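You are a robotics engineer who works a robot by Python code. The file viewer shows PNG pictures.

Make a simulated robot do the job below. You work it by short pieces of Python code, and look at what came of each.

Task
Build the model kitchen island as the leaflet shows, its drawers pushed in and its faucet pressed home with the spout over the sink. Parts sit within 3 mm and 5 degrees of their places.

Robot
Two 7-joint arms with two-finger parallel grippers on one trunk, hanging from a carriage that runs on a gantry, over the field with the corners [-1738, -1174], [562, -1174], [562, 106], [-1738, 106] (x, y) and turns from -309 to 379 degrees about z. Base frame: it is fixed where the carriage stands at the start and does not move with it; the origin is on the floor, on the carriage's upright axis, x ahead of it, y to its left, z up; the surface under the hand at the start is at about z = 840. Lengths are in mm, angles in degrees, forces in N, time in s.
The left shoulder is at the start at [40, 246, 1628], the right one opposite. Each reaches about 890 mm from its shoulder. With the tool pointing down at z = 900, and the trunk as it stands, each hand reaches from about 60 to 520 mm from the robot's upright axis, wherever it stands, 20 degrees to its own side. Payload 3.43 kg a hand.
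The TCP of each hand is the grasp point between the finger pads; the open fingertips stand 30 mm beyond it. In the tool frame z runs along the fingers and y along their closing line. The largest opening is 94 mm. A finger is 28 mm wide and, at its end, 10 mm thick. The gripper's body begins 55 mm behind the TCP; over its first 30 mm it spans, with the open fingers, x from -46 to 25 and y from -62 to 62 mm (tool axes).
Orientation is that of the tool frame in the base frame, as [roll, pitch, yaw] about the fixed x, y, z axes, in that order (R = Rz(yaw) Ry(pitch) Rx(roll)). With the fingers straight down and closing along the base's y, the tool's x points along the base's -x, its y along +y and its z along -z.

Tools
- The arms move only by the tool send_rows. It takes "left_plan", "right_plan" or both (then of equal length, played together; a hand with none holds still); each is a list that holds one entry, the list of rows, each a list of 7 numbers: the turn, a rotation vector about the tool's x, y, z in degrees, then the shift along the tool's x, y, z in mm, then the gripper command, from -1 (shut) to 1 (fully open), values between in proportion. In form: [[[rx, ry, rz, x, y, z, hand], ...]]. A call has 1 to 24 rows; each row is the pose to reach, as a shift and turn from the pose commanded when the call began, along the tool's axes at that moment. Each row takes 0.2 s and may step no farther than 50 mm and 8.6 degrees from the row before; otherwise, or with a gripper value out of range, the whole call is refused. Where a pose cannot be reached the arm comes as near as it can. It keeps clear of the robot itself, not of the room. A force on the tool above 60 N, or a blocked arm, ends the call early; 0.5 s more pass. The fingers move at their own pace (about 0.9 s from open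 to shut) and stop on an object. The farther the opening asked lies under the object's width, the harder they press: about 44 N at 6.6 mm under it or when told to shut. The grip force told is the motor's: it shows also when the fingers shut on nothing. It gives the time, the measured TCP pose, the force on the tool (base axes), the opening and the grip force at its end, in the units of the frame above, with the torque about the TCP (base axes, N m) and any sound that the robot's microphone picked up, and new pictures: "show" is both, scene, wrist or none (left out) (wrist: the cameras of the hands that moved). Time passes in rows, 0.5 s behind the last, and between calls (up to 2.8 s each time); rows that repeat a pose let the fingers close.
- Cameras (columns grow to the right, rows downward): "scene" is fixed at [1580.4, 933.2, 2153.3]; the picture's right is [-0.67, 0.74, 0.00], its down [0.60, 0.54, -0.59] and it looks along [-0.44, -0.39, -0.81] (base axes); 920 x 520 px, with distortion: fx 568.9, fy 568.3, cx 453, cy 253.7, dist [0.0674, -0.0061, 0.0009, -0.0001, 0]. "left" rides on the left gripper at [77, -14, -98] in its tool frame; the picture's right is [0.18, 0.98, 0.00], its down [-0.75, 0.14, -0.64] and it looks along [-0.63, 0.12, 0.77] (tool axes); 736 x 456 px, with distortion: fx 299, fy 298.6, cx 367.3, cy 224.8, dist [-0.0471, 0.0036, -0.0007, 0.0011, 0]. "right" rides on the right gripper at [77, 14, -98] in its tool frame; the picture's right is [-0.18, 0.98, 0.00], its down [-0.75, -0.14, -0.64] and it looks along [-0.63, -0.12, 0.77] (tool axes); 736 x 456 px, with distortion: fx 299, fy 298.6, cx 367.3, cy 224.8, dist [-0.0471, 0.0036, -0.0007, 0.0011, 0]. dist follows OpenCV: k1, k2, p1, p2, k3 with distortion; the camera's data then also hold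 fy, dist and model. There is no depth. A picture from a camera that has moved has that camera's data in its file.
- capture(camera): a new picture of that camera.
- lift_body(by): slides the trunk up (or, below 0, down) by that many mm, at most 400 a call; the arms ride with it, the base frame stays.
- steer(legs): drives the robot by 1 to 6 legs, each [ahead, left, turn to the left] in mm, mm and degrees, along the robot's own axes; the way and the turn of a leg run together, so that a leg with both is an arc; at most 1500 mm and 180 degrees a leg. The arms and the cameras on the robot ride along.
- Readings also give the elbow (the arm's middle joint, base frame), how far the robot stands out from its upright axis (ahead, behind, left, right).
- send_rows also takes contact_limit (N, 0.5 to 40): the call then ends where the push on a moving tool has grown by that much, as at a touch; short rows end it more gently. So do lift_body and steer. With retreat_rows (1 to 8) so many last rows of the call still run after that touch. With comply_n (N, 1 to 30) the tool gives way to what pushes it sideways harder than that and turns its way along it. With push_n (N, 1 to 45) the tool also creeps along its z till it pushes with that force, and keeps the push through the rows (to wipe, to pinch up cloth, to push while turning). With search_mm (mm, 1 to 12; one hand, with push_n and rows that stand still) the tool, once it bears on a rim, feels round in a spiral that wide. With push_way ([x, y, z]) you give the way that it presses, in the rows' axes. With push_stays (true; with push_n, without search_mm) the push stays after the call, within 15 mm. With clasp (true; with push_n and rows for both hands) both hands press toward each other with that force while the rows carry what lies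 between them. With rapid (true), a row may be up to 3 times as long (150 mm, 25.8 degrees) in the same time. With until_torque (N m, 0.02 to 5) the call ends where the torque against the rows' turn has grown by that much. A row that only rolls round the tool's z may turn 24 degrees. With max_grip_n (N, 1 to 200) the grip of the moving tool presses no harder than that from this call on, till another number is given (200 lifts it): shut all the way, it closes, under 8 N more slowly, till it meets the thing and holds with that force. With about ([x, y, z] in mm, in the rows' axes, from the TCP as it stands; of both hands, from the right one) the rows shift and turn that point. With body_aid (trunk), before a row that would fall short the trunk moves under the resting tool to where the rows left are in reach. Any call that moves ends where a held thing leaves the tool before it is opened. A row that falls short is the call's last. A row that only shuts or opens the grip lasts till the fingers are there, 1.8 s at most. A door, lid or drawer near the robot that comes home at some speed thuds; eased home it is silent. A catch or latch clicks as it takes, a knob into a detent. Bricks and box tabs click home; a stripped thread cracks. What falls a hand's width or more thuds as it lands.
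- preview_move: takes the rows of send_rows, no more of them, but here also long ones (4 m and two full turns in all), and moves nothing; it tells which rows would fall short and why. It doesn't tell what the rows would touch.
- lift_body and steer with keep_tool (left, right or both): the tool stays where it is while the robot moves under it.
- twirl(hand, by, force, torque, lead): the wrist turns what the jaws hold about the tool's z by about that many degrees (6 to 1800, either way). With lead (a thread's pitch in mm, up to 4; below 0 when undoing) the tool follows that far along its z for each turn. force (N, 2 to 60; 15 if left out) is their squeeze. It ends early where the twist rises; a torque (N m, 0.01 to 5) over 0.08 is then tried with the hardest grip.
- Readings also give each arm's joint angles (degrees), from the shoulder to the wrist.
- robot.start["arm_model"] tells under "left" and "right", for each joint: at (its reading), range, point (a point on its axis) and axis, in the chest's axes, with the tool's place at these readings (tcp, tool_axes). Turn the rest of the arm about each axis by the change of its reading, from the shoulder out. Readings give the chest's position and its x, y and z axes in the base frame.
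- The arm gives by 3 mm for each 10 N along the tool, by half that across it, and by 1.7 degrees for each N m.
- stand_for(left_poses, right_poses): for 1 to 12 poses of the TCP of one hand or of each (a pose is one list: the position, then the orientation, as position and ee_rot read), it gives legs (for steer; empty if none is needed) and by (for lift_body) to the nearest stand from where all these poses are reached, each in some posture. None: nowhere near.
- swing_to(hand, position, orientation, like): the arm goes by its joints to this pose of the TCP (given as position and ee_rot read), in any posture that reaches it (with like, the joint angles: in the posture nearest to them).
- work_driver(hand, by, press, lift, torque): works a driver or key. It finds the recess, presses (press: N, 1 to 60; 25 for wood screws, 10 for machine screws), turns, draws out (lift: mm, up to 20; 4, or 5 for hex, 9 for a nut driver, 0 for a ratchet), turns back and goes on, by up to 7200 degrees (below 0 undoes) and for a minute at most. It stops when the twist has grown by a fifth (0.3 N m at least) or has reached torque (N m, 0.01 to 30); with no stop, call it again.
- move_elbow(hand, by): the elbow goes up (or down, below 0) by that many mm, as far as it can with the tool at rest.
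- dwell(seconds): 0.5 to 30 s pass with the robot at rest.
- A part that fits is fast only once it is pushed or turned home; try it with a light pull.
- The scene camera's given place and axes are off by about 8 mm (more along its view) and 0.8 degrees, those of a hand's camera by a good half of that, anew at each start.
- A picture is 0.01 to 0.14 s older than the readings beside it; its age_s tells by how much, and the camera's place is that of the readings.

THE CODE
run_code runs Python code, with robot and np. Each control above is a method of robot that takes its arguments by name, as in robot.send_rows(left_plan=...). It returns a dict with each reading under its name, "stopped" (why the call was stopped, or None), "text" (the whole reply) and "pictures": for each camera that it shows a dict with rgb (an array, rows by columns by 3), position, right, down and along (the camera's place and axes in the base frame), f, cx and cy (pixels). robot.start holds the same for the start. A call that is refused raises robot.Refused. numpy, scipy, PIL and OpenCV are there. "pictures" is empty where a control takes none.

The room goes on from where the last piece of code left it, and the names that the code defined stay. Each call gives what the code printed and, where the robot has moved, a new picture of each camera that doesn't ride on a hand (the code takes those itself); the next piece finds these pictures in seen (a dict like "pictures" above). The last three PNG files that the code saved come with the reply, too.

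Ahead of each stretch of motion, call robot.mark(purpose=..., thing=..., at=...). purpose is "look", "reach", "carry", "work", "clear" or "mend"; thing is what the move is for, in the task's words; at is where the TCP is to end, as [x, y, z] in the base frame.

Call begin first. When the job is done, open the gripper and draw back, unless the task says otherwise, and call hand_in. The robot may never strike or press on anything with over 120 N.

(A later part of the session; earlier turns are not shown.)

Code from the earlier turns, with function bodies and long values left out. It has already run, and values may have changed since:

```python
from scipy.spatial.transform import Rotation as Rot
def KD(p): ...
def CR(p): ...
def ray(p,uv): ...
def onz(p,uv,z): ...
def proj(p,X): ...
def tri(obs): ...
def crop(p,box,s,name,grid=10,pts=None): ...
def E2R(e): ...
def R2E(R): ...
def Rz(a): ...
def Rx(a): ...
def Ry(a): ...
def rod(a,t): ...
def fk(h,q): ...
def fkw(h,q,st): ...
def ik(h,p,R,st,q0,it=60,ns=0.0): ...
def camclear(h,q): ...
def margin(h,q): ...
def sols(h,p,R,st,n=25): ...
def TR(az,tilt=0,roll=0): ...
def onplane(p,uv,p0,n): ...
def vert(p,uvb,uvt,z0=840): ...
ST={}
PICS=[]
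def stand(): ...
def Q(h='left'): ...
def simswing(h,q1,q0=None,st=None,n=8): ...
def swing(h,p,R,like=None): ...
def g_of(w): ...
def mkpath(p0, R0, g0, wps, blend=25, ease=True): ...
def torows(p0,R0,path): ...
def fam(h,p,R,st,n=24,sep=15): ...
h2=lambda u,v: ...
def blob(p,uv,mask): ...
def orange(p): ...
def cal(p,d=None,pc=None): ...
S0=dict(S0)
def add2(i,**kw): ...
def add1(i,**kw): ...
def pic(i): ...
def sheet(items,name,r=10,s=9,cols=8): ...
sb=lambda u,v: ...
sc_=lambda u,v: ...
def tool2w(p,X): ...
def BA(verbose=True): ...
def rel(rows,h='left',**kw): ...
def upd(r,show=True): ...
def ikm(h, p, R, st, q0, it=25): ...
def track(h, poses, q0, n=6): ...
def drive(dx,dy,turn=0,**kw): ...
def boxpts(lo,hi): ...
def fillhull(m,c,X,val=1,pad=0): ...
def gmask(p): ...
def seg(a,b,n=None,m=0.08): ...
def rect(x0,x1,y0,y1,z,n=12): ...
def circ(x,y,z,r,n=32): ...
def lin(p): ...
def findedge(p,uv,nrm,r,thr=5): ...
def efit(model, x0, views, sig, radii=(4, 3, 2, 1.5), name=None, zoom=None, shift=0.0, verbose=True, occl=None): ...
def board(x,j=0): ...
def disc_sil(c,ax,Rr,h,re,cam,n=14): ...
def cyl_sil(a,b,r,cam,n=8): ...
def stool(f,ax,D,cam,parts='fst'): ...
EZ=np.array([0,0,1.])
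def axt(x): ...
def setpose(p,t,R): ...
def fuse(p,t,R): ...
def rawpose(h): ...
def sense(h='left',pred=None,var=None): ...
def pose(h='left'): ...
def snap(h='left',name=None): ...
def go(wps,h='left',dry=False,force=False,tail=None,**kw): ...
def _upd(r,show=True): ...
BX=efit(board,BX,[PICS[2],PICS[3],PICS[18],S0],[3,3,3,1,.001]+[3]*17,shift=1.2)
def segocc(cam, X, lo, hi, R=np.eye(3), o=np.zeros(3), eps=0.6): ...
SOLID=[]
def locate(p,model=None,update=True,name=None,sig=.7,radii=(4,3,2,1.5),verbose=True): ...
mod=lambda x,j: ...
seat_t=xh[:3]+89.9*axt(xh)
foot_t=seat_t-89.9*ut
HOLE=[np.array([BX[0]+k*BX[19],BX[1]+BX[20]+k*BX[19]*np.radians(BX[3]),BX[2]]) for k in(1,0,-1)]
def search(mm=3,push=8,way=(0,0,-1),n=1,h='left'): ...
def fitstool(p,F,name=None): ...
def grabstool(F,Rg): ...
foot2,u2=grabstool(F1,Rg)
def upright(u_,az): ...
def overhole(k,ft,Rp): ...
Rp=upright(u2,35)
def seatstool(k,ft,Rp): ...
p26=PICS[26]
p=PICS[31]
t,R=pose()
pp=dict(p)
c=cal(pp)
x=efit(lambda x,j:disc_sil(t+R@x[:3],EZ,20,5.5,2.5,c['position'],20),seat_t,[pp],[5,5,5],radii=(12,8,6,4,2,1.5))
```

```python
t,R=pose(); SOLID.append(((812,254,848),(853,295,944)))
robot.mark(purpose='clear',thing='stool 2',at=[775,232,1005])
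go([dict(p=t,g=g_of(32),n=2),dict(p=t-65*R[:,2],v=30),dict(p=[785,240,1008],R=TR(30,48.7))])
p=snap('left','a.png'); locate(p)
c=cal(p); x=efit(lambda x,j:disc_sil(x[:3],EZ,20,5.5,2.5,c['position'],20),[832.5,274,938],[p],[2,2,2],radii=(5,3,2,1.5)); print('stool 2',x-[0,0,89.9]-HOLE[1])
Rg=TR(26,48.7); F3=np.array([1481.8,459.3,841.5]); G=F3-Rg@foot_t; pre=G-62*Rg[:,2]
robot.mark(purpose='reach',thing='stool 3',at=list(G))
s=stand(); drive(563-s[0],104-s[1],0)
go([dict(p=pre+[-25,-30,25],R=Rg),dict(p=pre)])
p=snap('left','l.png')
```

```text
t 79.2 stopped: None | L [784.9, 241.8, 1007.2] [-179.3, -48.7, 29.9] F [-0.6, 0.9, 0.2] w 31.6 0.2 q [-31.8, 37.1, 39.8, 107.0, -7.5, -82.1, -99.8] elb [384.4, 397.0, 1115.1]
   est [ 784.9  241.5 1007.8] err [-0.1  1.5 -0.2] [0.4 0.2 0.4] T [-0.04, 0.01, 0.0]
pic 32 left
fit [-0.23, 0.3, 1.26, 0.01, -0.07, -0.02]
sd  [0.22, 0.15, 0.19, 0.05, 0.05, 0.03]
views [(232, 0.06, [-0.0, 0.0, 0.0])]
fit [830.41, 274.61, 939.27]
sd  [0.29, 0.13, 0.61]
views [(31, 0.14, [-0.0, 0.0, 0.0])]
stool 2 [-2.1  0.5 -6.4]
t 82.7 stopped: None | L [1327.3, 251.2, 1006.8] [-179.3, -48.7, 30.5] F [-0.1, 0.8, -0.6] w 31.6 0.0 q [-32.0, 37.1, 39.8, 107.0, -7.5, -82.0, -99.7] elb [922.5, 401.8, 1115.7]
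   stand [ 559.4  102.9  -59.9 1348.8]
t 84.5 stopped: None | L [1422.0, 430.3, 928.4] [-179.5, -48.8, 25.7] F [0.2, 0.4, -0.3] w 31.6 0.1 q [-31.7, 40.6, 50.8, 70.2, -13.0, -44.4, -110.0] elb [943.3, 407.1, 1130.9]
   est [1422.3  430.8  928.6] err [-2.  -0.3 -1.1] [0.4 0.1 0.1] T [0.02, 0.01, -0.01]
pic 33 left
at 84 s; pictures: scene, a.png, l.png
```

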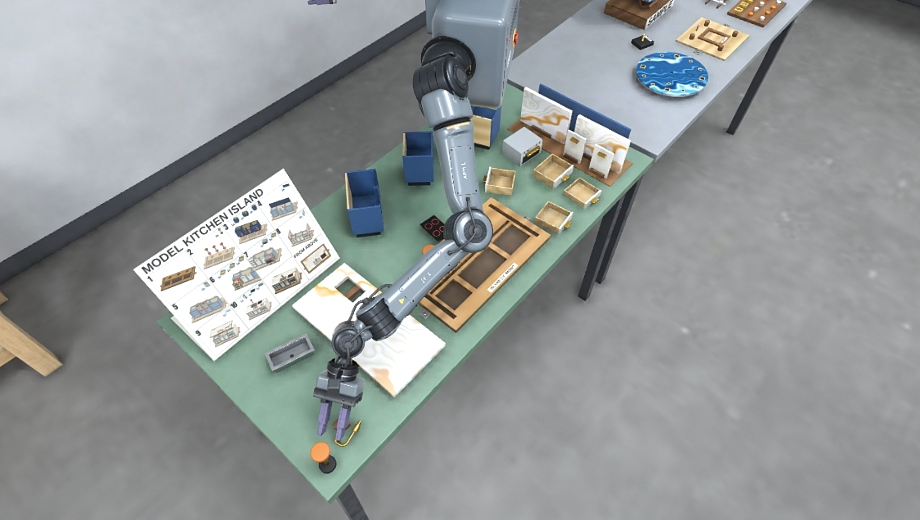

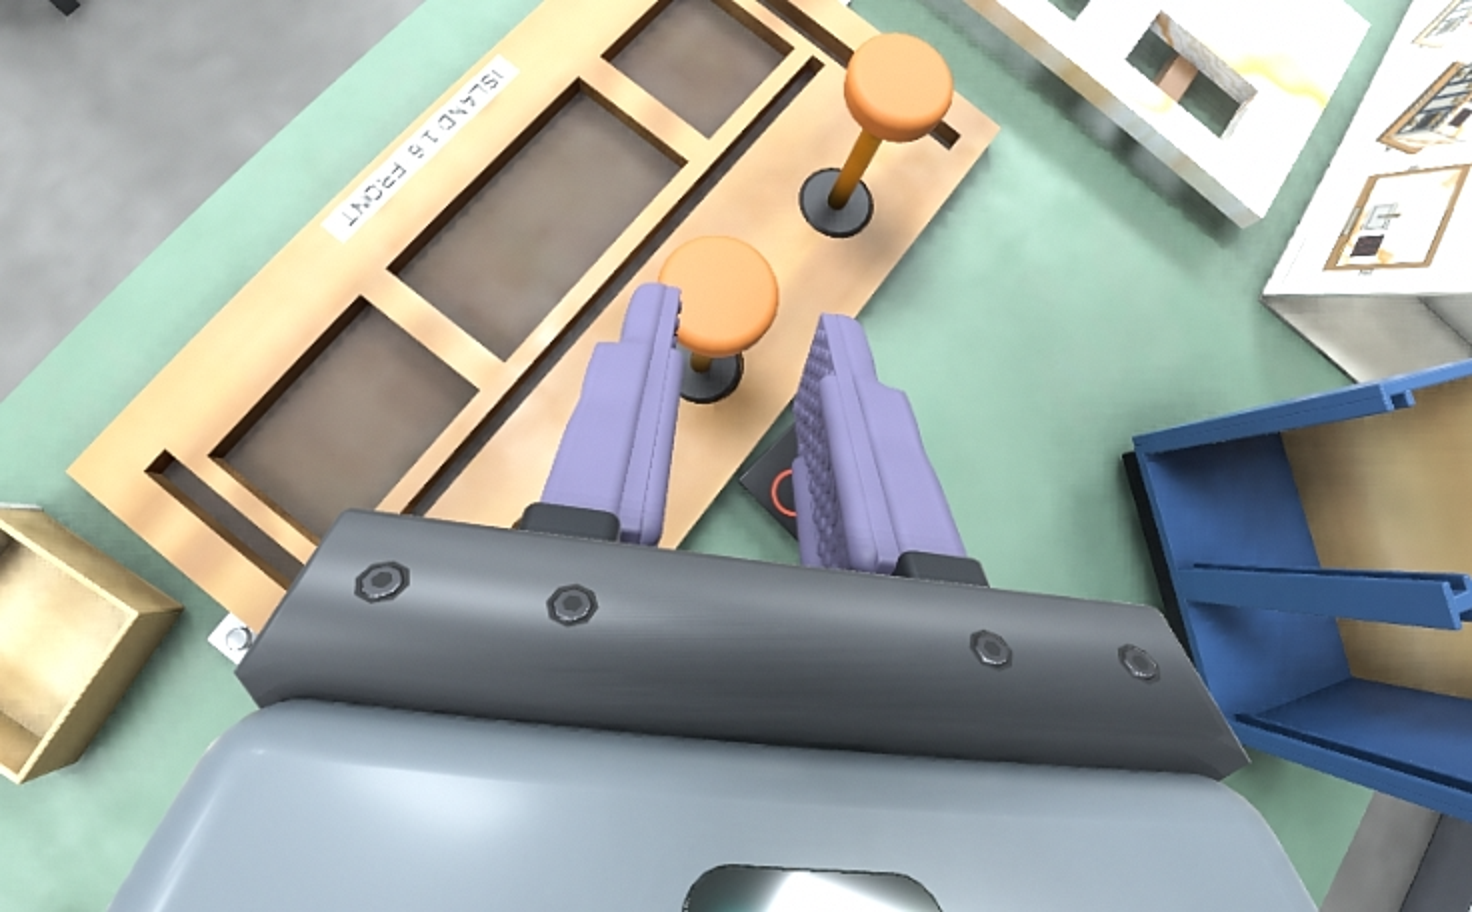

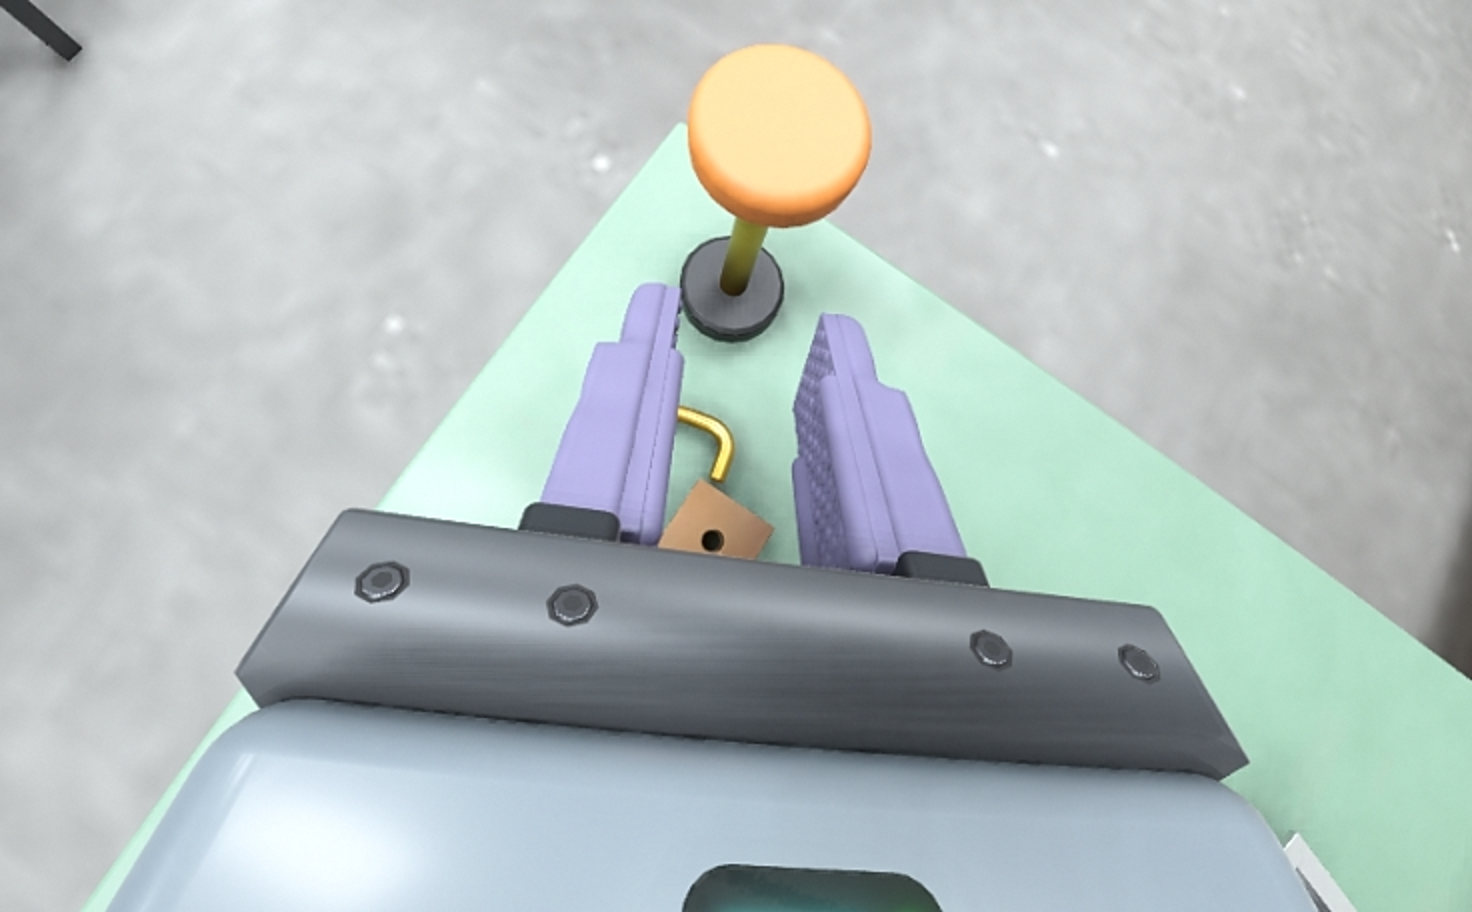

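```python
F3=fitstool(PICS[33],F3)
foot3,u3=grabstool(F3,Rg)
assert 7<ST['left_gripper_width']<10
Rp=upright(u3,35); t,R=pose()
robot.mark(purpose='carry',thing='stool 3 to its recess',at=list(HOLE[2]-Rp@foot3-[0,0,7]))
go([dict(p=t+[-3,-1,35],v=25),dict(p=[1400,370,1000]),dict(p=[1335,266,1018],R=Rp)])
drive(-615,0)
snap('left','b.png')
e=overhole(2,foot3,Rp)
```

```text
fit [1481.25, 459.97, 841.53]
sd  [0.18, 0.09, 0.24]
views [(50, 0.25, [-0.0, 0.0, 0.0])]
t 85.8 stopped: None | L [1466.3, 451.5, 887.7] [179.6, -48.4, 26.3] F [-0.8, -0.3, -0.5] w 31.6 0.1 q [-19.3, 49.1, 41.0, 44.9, -10.5, -31.2, -112.3] elb [1000.9, 366.6, 1147.2]
   est [1466.7  451.9  888.7] err [ 1.  -0.3 -0.1] [-0.4  0.1  0. ] T [-0.01, -0.02, 0.03]
t 87.6 stopped: None | L [1466.3, 451.2, 887.7] [179.7, -48.4, 26.3] F [0.5, 0.0, -0.1] w 8.3 31.6 q [-19.4, 49.1, 41.0, 44.9, -10.5, -31.3, -112.2] elb [1000.9, 366.6, 1147.2]
    left_mean force : [-0.17, 0.0, 0.27]
   T [-0.01, -0.02, -0.02]
pic 34 left
fit [42.77, -0.14, -15.9]
sd  [0.05, 0.05, 0.11]
views [(40, 0.27, [-0.0, -0.0, 0.0])]
foot_t [-24.6  -0.5  43.7] foot world [1481.9  459.   841.4]
t 90.0 stopped: None | L [1335.1, 266.6, 1016.3] [179.3, -48.6, 35.4] F [0.2, 0.3, -0.3] w 8.3 32.1 q [-30.8, 37.3, 42.9, 105.4, -13.0, -83.5, -94.7] elb [927.2, 398.6, 1116.5]
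   est [1335.3  267.2 1016.6] err [ 0.3  1.2 -1.4] [-0.1 -0.2 -0.1] T [0.0, -0.01, 0.01]
t 93.8 stopped: None | L [719.9, 265.3, 1014.9] [179.4, -48.6, 35.3] F [1.1, 0.4, -0.9] w 8.3 31.7 q [-30.8, 37.3, 42.9, 105.4, -12.9, -83.4, -94.7] elb [313.9, 398.8, 1117.7]
   stand [ -56.3  102.1  -59.9 1348.8]
pic 35 left
t 95.2 stopped: None | L [708.4, 265.9, 907.2] [179.3, -48.6, 35.4] F [0.1, -0.3, -0.6] w 8.3 31.1 q [-35.8, 44.0, 25.3, 94.6, -3.0, -72.9, -82.5] elb [331.6, 411.3, 1141.5]
   est [708.7 265.9 906.9] err [-0.8  1.4  0.3] [-0.1 -0.2 -0. ] T [0.02, -0.02, -0.03]
pic 36 left
fit [0.02, 0.19, -0.78, 0.01, 0.02, 0.03]
sd  [0.12, 0.09, 0.18, 0.05, 0.05, 0.04]
views [(132, 0.14, [0.0, 0.0, -0.0])]
foot [-0.6  1.1  4.6]
at 95 s; pictures: scene, a.png, b.png
```

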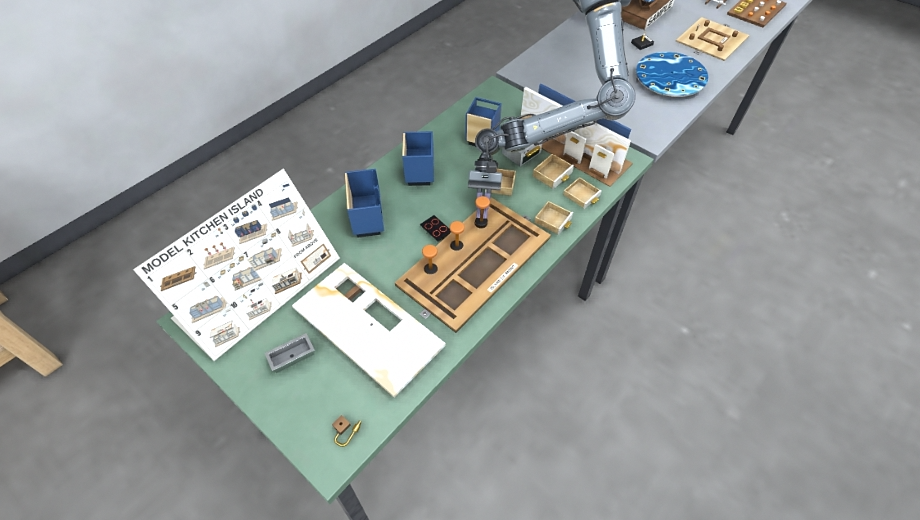

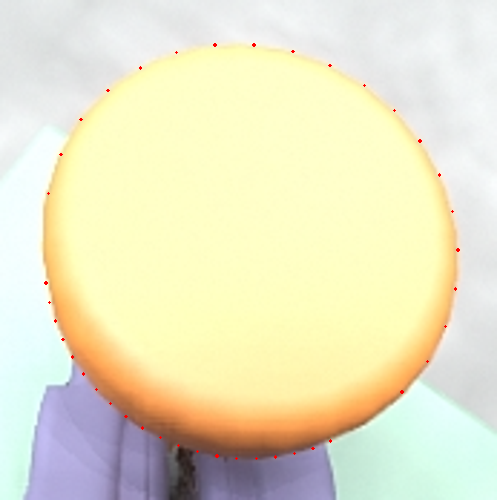

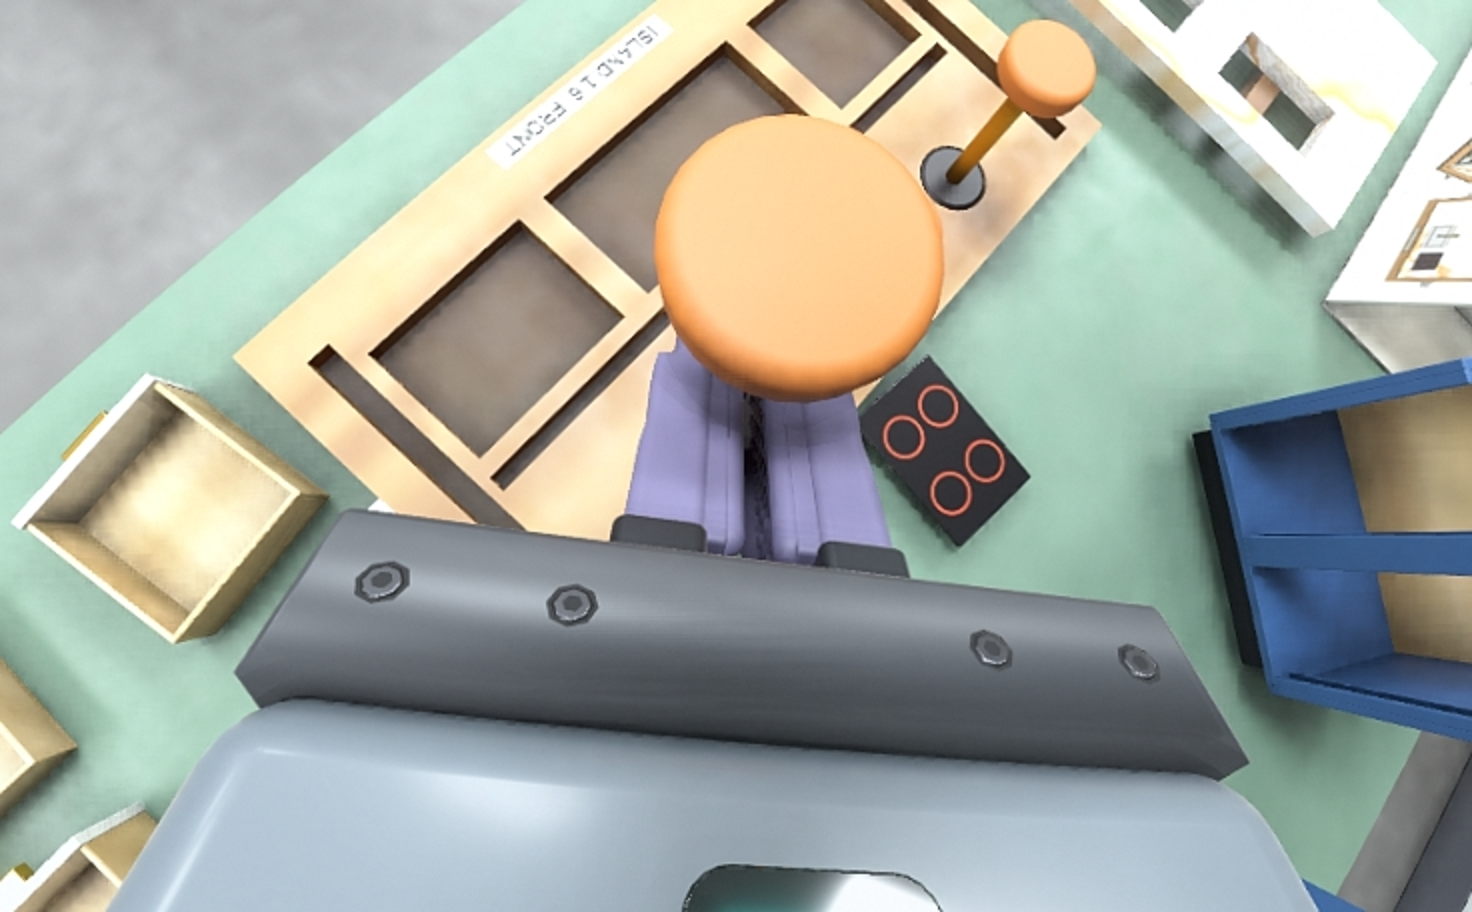

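```python
def seatstool(k,ft,Rp):
    T=HOLE[k]-Rp@ft
    r=go([dict(p=T+[0,0,3],R=Rp,n=1.5),dict(p=T+[0,0,-11],v=3,sm=1)],contact_limit=4)
    t,R=pose(); e=t+R@ft-HOLE[k]; print('foot',e)
    if e[2]>-3: search(3,7)
    p=snap('left'); p['mask']=PICS[18]['mask']; locate(p); t,R=pose(); e=t+R@ft-HOLE[k]; print('foot',e); return e
e=seatstool(2,foot3,Rp)
```

```text
t 96.6 stopped: stopped in row 4 (left hand): the force on the tool changed by as much as was asked; the commanded pose now lies on the row's line, as far along as the tool got | L [709.1, 263.6, 903.1] [-179.7, -48.6, 34.8] F [-0.2, 0.5, 0.5] w 8.3 31.8 q [-34.8, 44.3, 24.3, 93.6, -3.2, -73.1, -82.4] elb [330.9, 410.3, 1142.0]
   est [710.  263.9 903.9] err [ 0.5 -0.5 11.9] [ 0.4  0.2 -0. ] T [-0.02, 0.04, -0.01]
foot [ 0.4 -0.2  0.9]
t 99.6 stopped: stopped in row 1 (left hand): it sank and bears again, or is held from two sides; the commanded pose is now the measured one | L [708.9, 261.5, 894.5] [-179.6, -48.7, 36.0] F [0.1, -0.4, 0.5] w 8.3 31.7 q [-33.9, 45.0, 21.8, 92.2, -2.0, -73.7, -81.0] elb [339.5, 407.4, 1138.2]
    left_mean force : [-1.95, 0.12, 4.23]
    the left tool went since the first touch : [-1.6, -0.7, -8.6]
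   T [0.03, -0.02, -0.03]
pic 37 left
fit [-0.06, -0.58, 0.04, -0.01, -0.0, 0.02]
sd  [0.11, 0.08, 0.17, 0.05, 0.05, 0.04]
views [(125, 0.17, [-0.0, -0.0, 0.0])]
foot [-1.3 -0.9 -7.9]
at 100 s; pictures: scene
```

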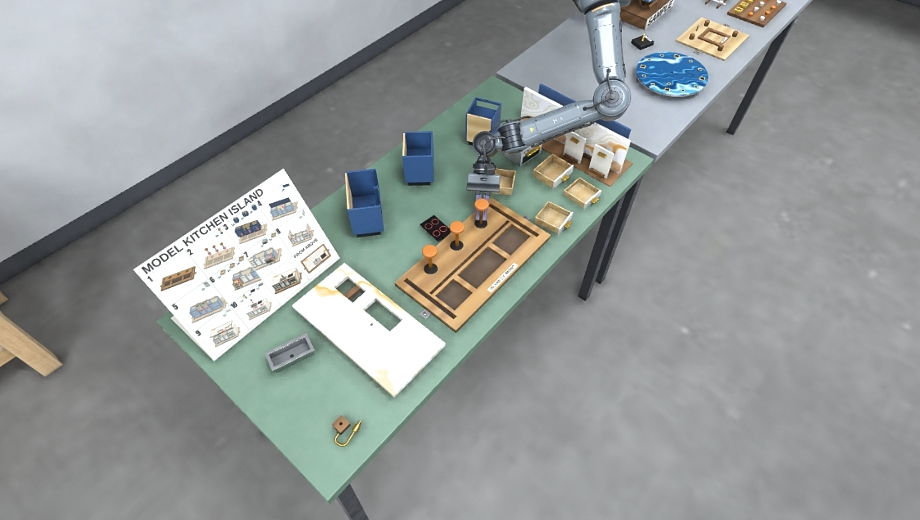

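```python
crop(PICS[4],(225,5,425,165),7,'a.png',10)
crop(PICS[35],(580,160,736,390),6,'b.png',10)
crop(PICS[1],(300,40,470,220),7,'c.png',10)
```

```text
at 100 s; pictures: a.png, b.png, c.png
```

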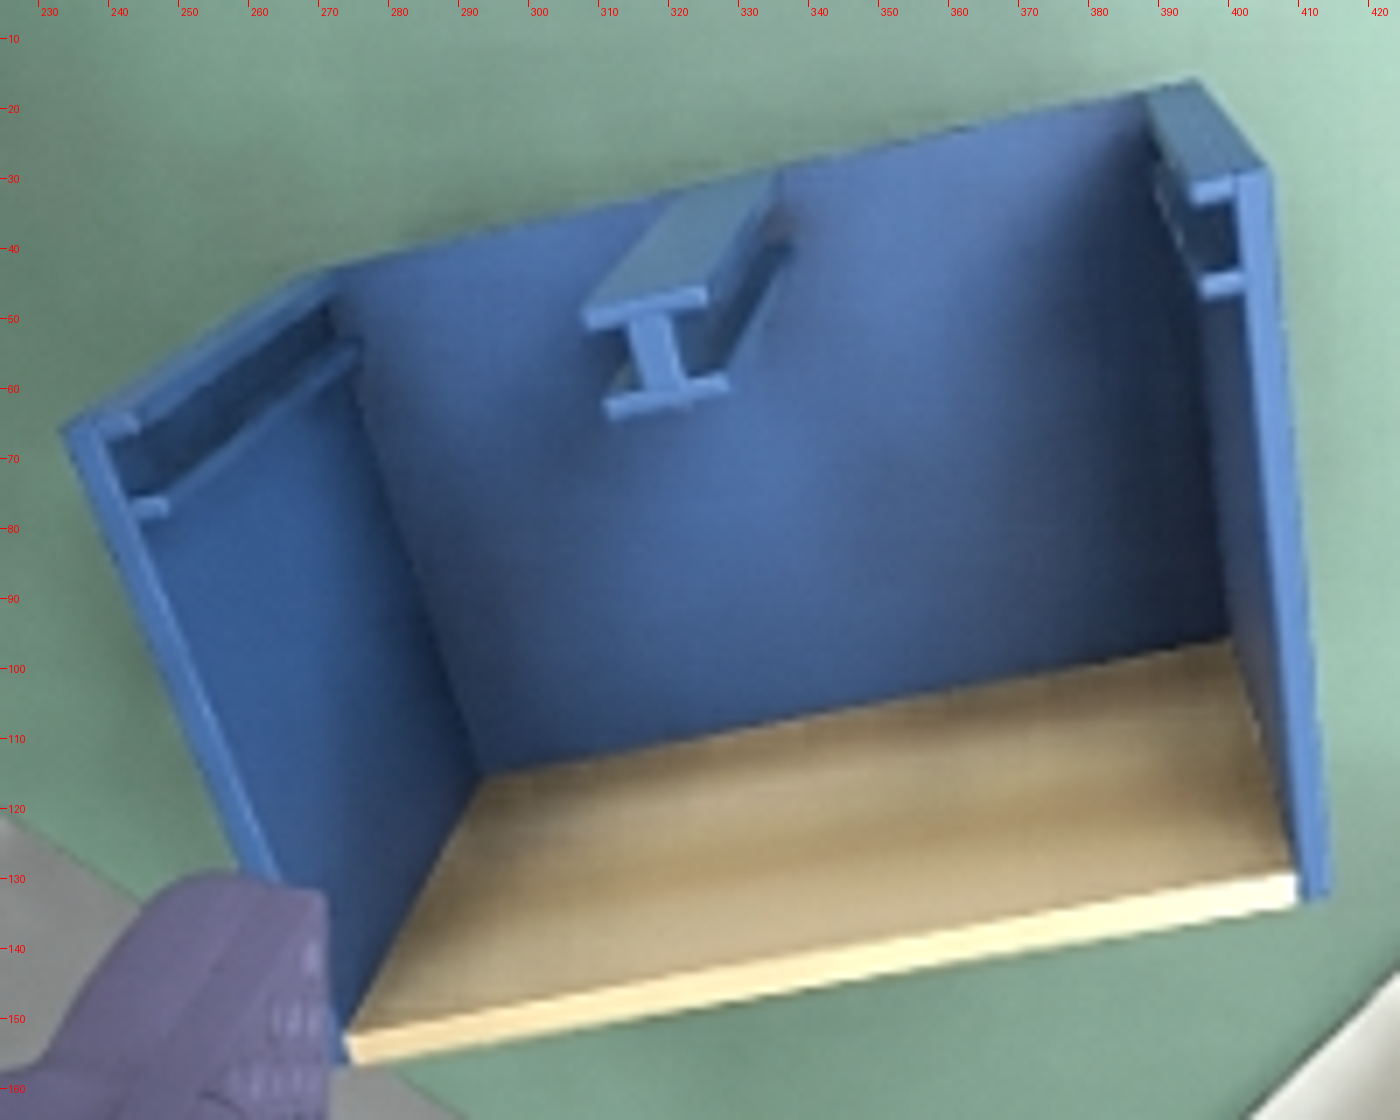

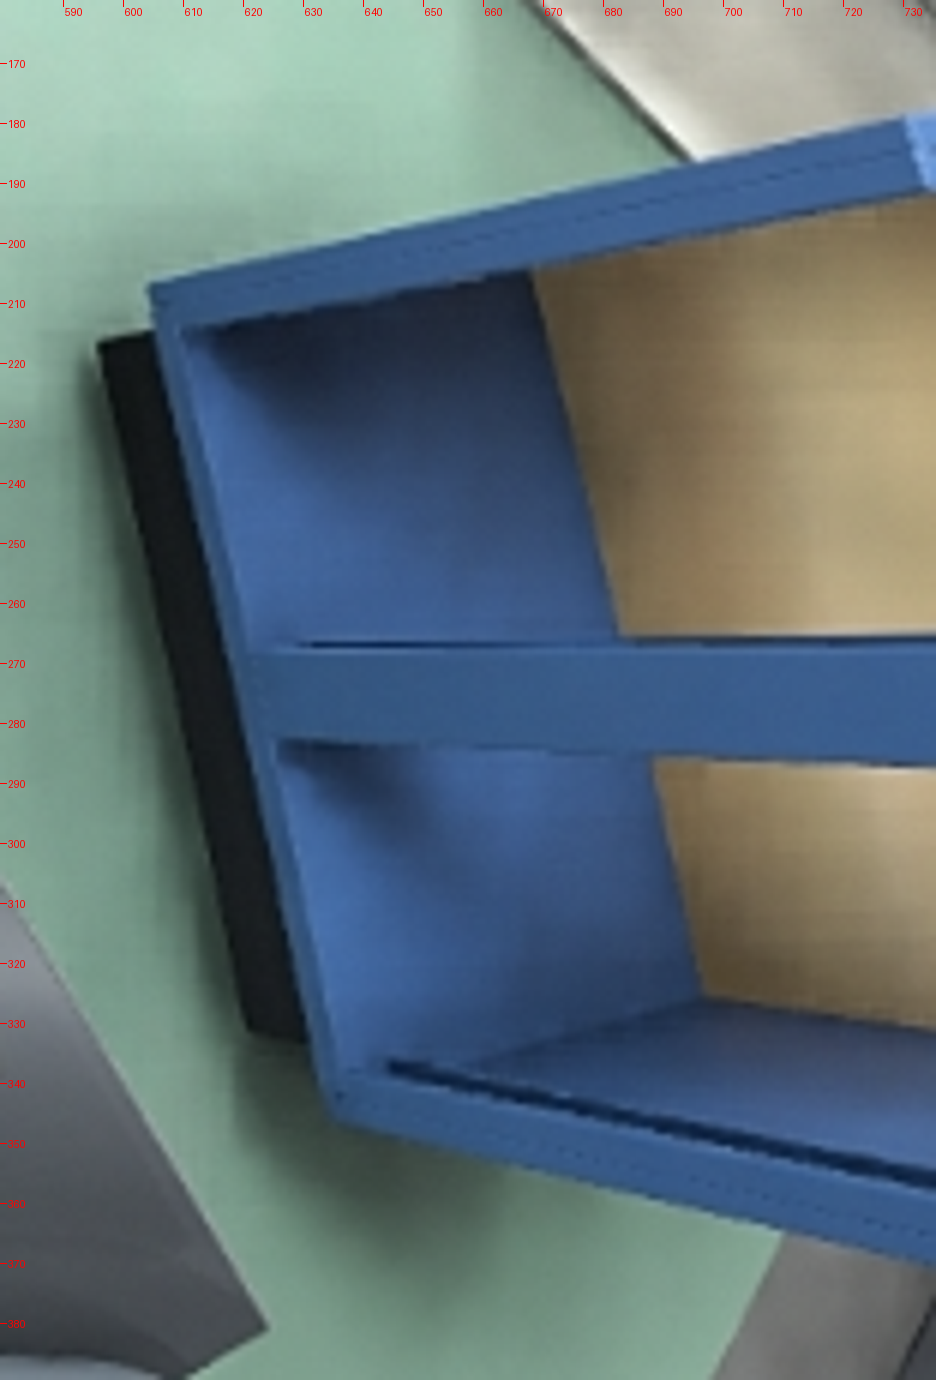

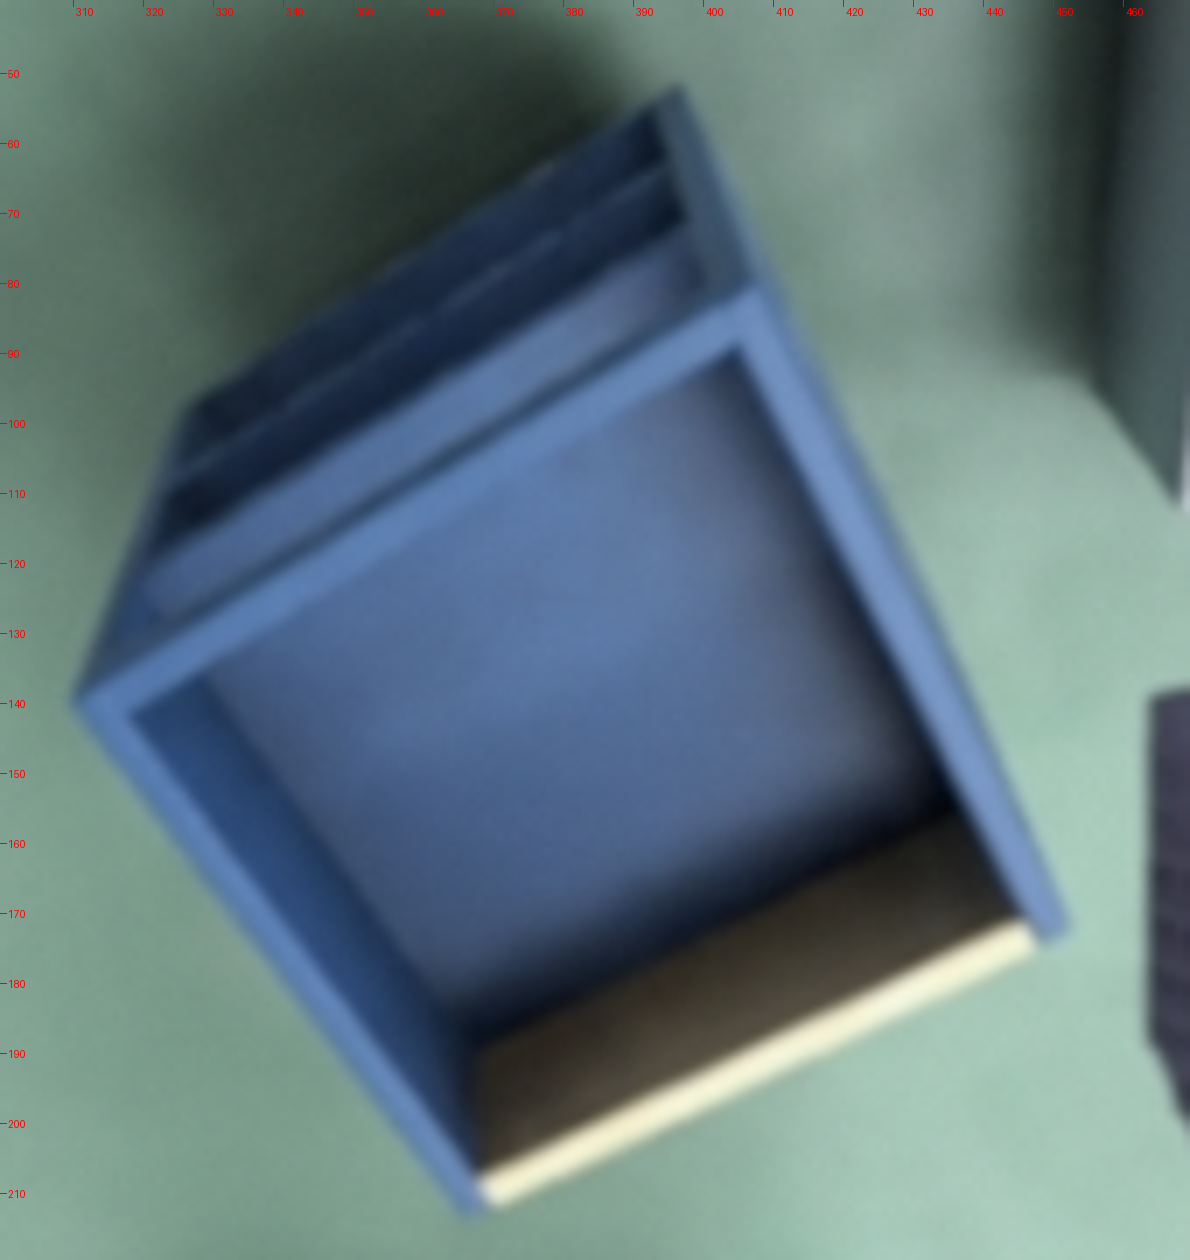

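```python
class Asm:
    # fn(shape params)->list of (lo,hi,colour); pose = x,y,z,rx,ry,rz
    def __init__(s,fn,d0,step=7,skip=None):
        s.fn=fn; s.E=[]
        for b,(lo,hi,col) in enumerate(fn(d0)):
            for ax in range(3):
                Ln=hi[ax]-lo[ax]
                if Ln<3.5: continue
                n=int(np.clip(Ln/step,2,16)); m=min(.35,1.6/Ln)
                for i in(0,1):
                    for j in(0,1): s.E.append((b,ax,i,j,np.linspace(m,1-m,n)))
        fr=[];bi=[];axs=[]
        for b,ax,i,j,t in s.E:
            o=[k for k in range(3) if k!=ax]; f=np.zeros((len(t),3)); f[:,ax]=t; f[:,o[0]]=i; f[:,o[1]]=j; fr.append(f); bi+=[b]*len(t); axs+=[ax]*len(t)
        s.cut=np.cumsum([len(f) for f in fr])[:-1]; s.fr=np.concatenate(fr); s.bi=np.array(bi); s.ax=np.array(axs); s.skip=skip
    def local(s,d):
        B=s.fn(d); lo=np.array([b[0] for b in B],float)[s.bi]; hi=np.array([b[1] for b in B],float)[s.bi]; return lo+(hi-lo)*s.fr
    def lines(s,d,o,R): return np.split(s.local(d)@R.T+o,s.cut)
    def hidden(s,d,o,R,cam):
        B=s.fn(d); Y=s.local(d); X=Y@R.T+o; e1=np.eye(3)[(s.ax+1)%3]; e2=np.eye(3)[(s.ax+2)%3]; C=[]
        for a,b in[(1,1),(1,-1),(-1,-1),(-1,1)]:
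            Z=Y+.3*(a*e1+b*e2); c=np.zeros(len(Y),int)
            for lo,hi,col in B: c[((Z>lo)&(Z<hi)).all(1)]=col
            C.append(c)
        C=np.array(C).T; n=(C>0).sum(1); nd=np.array([len(set(r)-{0}) for r in C]); hid=~((n==1)|(n==3)|((n==2)&(nd==2)))
        for lo,hi,col in B: hid|=segocc(cam,X,np.array(lo)+.15,np.array(hi)-.15,R,o,eps=.3)
        if s.skip: hid|=s.skip(Y,s.ax,d)
        return hid
def P6(x): return np.array(x[:3],float),Rz(x[5])@Ry(x[4])@Rx(x[3])
def afit(A,pose0,d0,views,spose,sd,frame=None,others=(),**kw):
    # frame: None = world, 'tool' = pose is fixed in the hand, given as at the first view
    def pz(x,j):
        o,R=P6(x)
        if frame=='tool':
            t0,R0=views[0]['tcp']; t1,R1=views[j]['tcp']; D=R1@R0.T; return t1+D@(o-t0),D@R
        return o,R
    mod=lambda x,j:A.lines(x[6:],*pz(x,j))
    def oc(x,j,X,cam):
        h=A.hidden(x[6:],*pz(x,j),cam)
        for b in others: h|=segocc(cam,X,*b)
        return h
    x=efit(mod,np.r_[pose0,d0],views,np.r_[spose,np.broadcast_to(sd,len(d0))],occl=oc,**kw); return x[:6],x[6:]
c4=cal(PICS[4]); q=onz(c4,[(233,66),(405.5,28),(414.5,132.5)],972.3); print(q,np.linalg.norm(np.diff(q,axis=0),axis=1))
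c1=cal(PICS[1]); q=onz(c1,[(309.5,139.5),(407.5,80),(452.5,172.5),(366,214)],972.3); print(q,np.linalg.norm(np.diff(q,axis=0),axis=1))
crop(S0,(390,120,450,195),14,'a.png',5)
crop(S0,(335,160,395,245),14,'b.png',5)
```

```text
[[ 842.6  -32.   972.3]
 [ 937.4   83.7  972.3]
 [1006.4   26.5  972.3]] [149.6  89.6]
[[402.4 -21.5 972.3]
 [372.1  62.  972.3]
 [455.5  92.6 972.3]
 [486.8   8.9 972.3]] [88.8 88.8 89.3]
at 100 s; pictures: a.png, b.png
```

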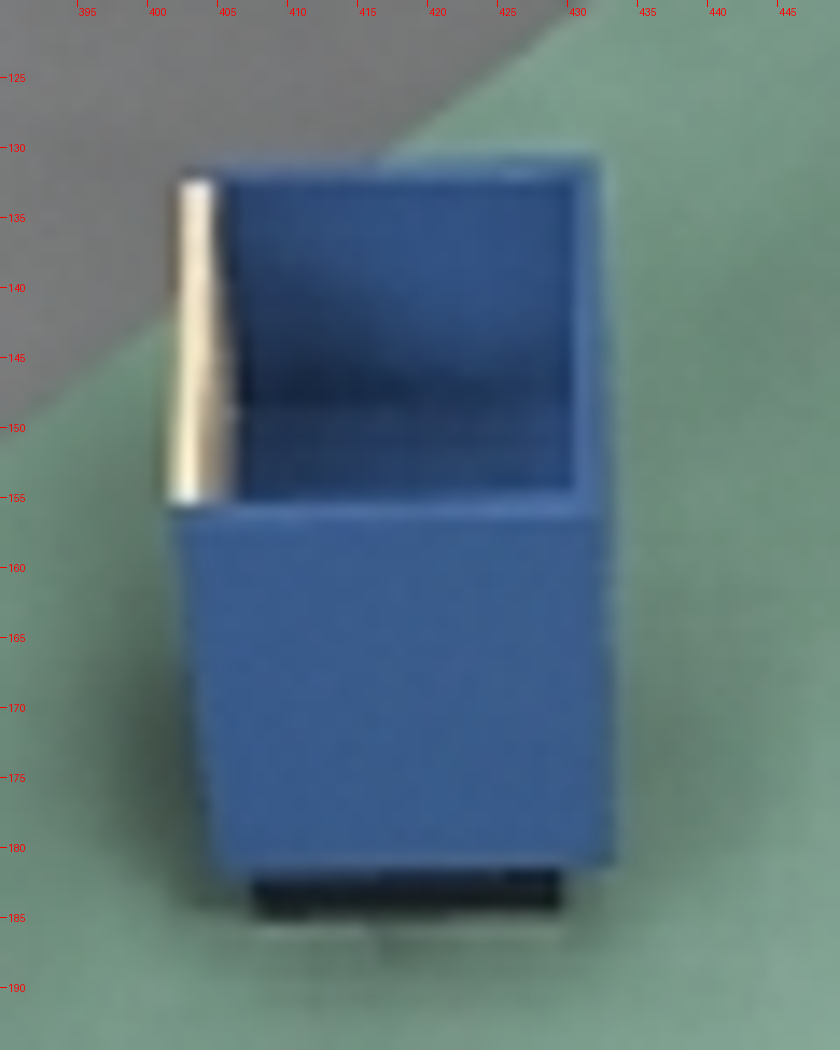

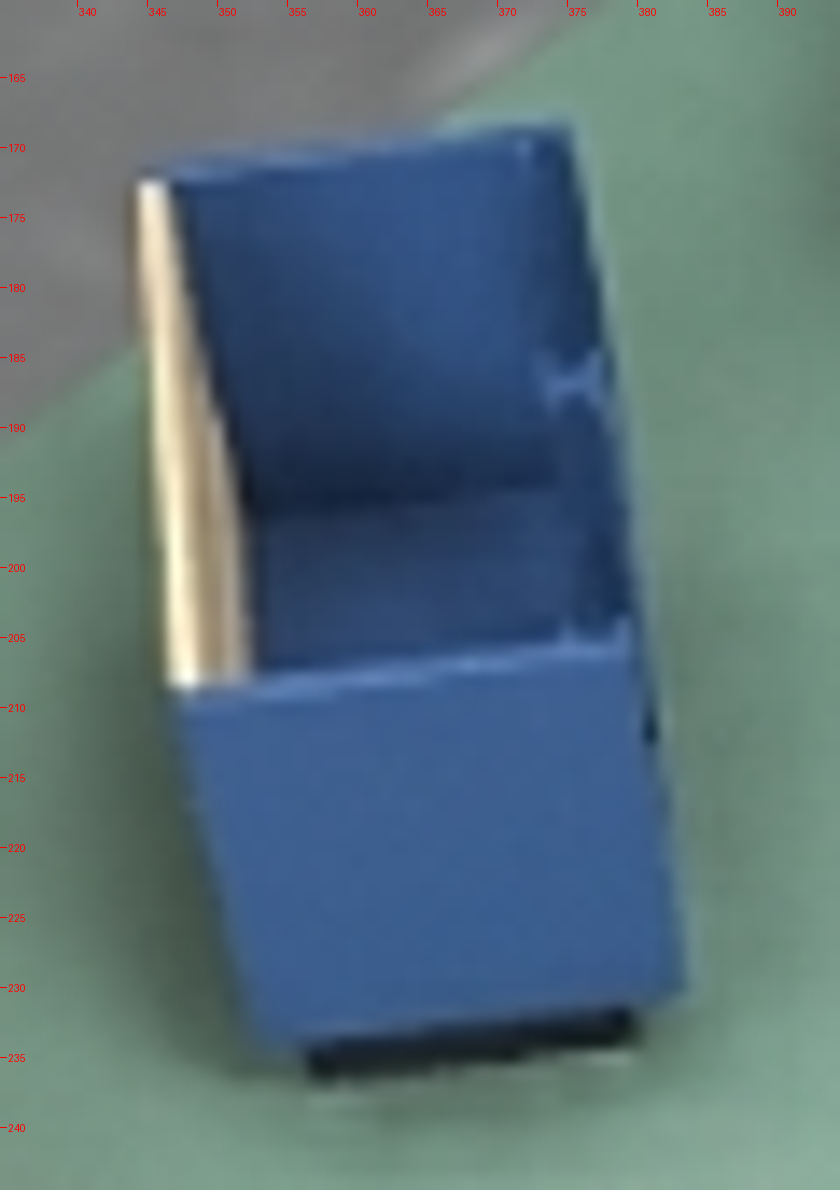

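```python
def cabcore(W,D,H,hp,t,ins,pb,pf,tf):
    return [((-W/2+ins,-D/2+pb,0),(W/2-ins,D/2-pf,hp),2),((-W/2,-D/2,hp),(-W/2+t,D/2,H),1),((W/2-t,-D/2,hp),(W/2,D/2,H),1),((-W/2+t,-D/2,hp),(W/2-t,D/2,hp+tf),1),((-W/2+t,-D/2,hp+tf),(W/2-t,-D/2+t,H),3)]
def cabA(d):
    W,D,H,hp,t,ins,pb,pf,tf,lip,gw,lt,web,pw=d; B=cabcore(W,D,H,hp,t,ins,pb,pf,tf); z0=hp+tf; y1=D/2
    for ya,yb in[(y1-lt,y1),(y1-2*lt-gw,y1-lt-gw)]:
        B+=[((-W/2+t,ya,z0),(-W/2+t+lip,yb,H),1),((W/2-t-lip,ya,z0),(W/2-t,yb,H),1),((-pw/2,ya,z0),(pw/2,yb,H),1)]
    B+=[((-web/2,y1-lt-gw,z0),(web/2,y1-lt,H),1)]; return B
dA=[149.6,89.6,131,18,4,8.5,8.5,12,4,4.5,9,2.2,6,15]; AA=Asm(cabA,dA)
for k in[29,35]:
    PICS[k]['mask']=PICS[18]['mask']; locate(PICS[k],update=False,verbose=False)
pA,dA=afit(AA,[924.5,-2.7,841.3,0,0,50.7],dA,[PICS[3],PICS[4],PICS[29],PICS[32],PICS[35],S0],[3,3,.5,.01,.01,1],[2,2,2,3,1,2,3,3,1,1,1,.5,1,1],radii=(4,3,2,1.5,1.2),shift=1.5,name='a.png',zoom=600)
```

```text
fit [924.7, -1.56, 840.81, 0.0, -0.0, 50.45, 149.22, 89.74, 132.34, 23.04, 4.69, 8.0, 8.23, 11.68, 4.21, 4.93, 7.17, 2.47, 5.95, 15.6]
sd  [0.25, 0.46, 0.58, 0.01, 0.01, 0.03, 0.22, 0.14, 0.51, 0.53, 0.06, 0.23, 1.32, 0.52, 0.14, 0.06, 0.08, 0.06, 0.17, 0.08]
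views [(348, 0.26, [-0.1, -0.8, -0.8]), (440, 0.23, [-0.0, -0.7, -0.3]), (221, 0.21, [-0.2, 0.7, 0.2]), (289, 0.23, [0.0, 0.2, 0.0]), (272, 0.21, [0.1, 0.3, 0.1]), (413, 0.29, [0.2, -0.0, -0.1])]
at 100 s; pictures: a.png
```

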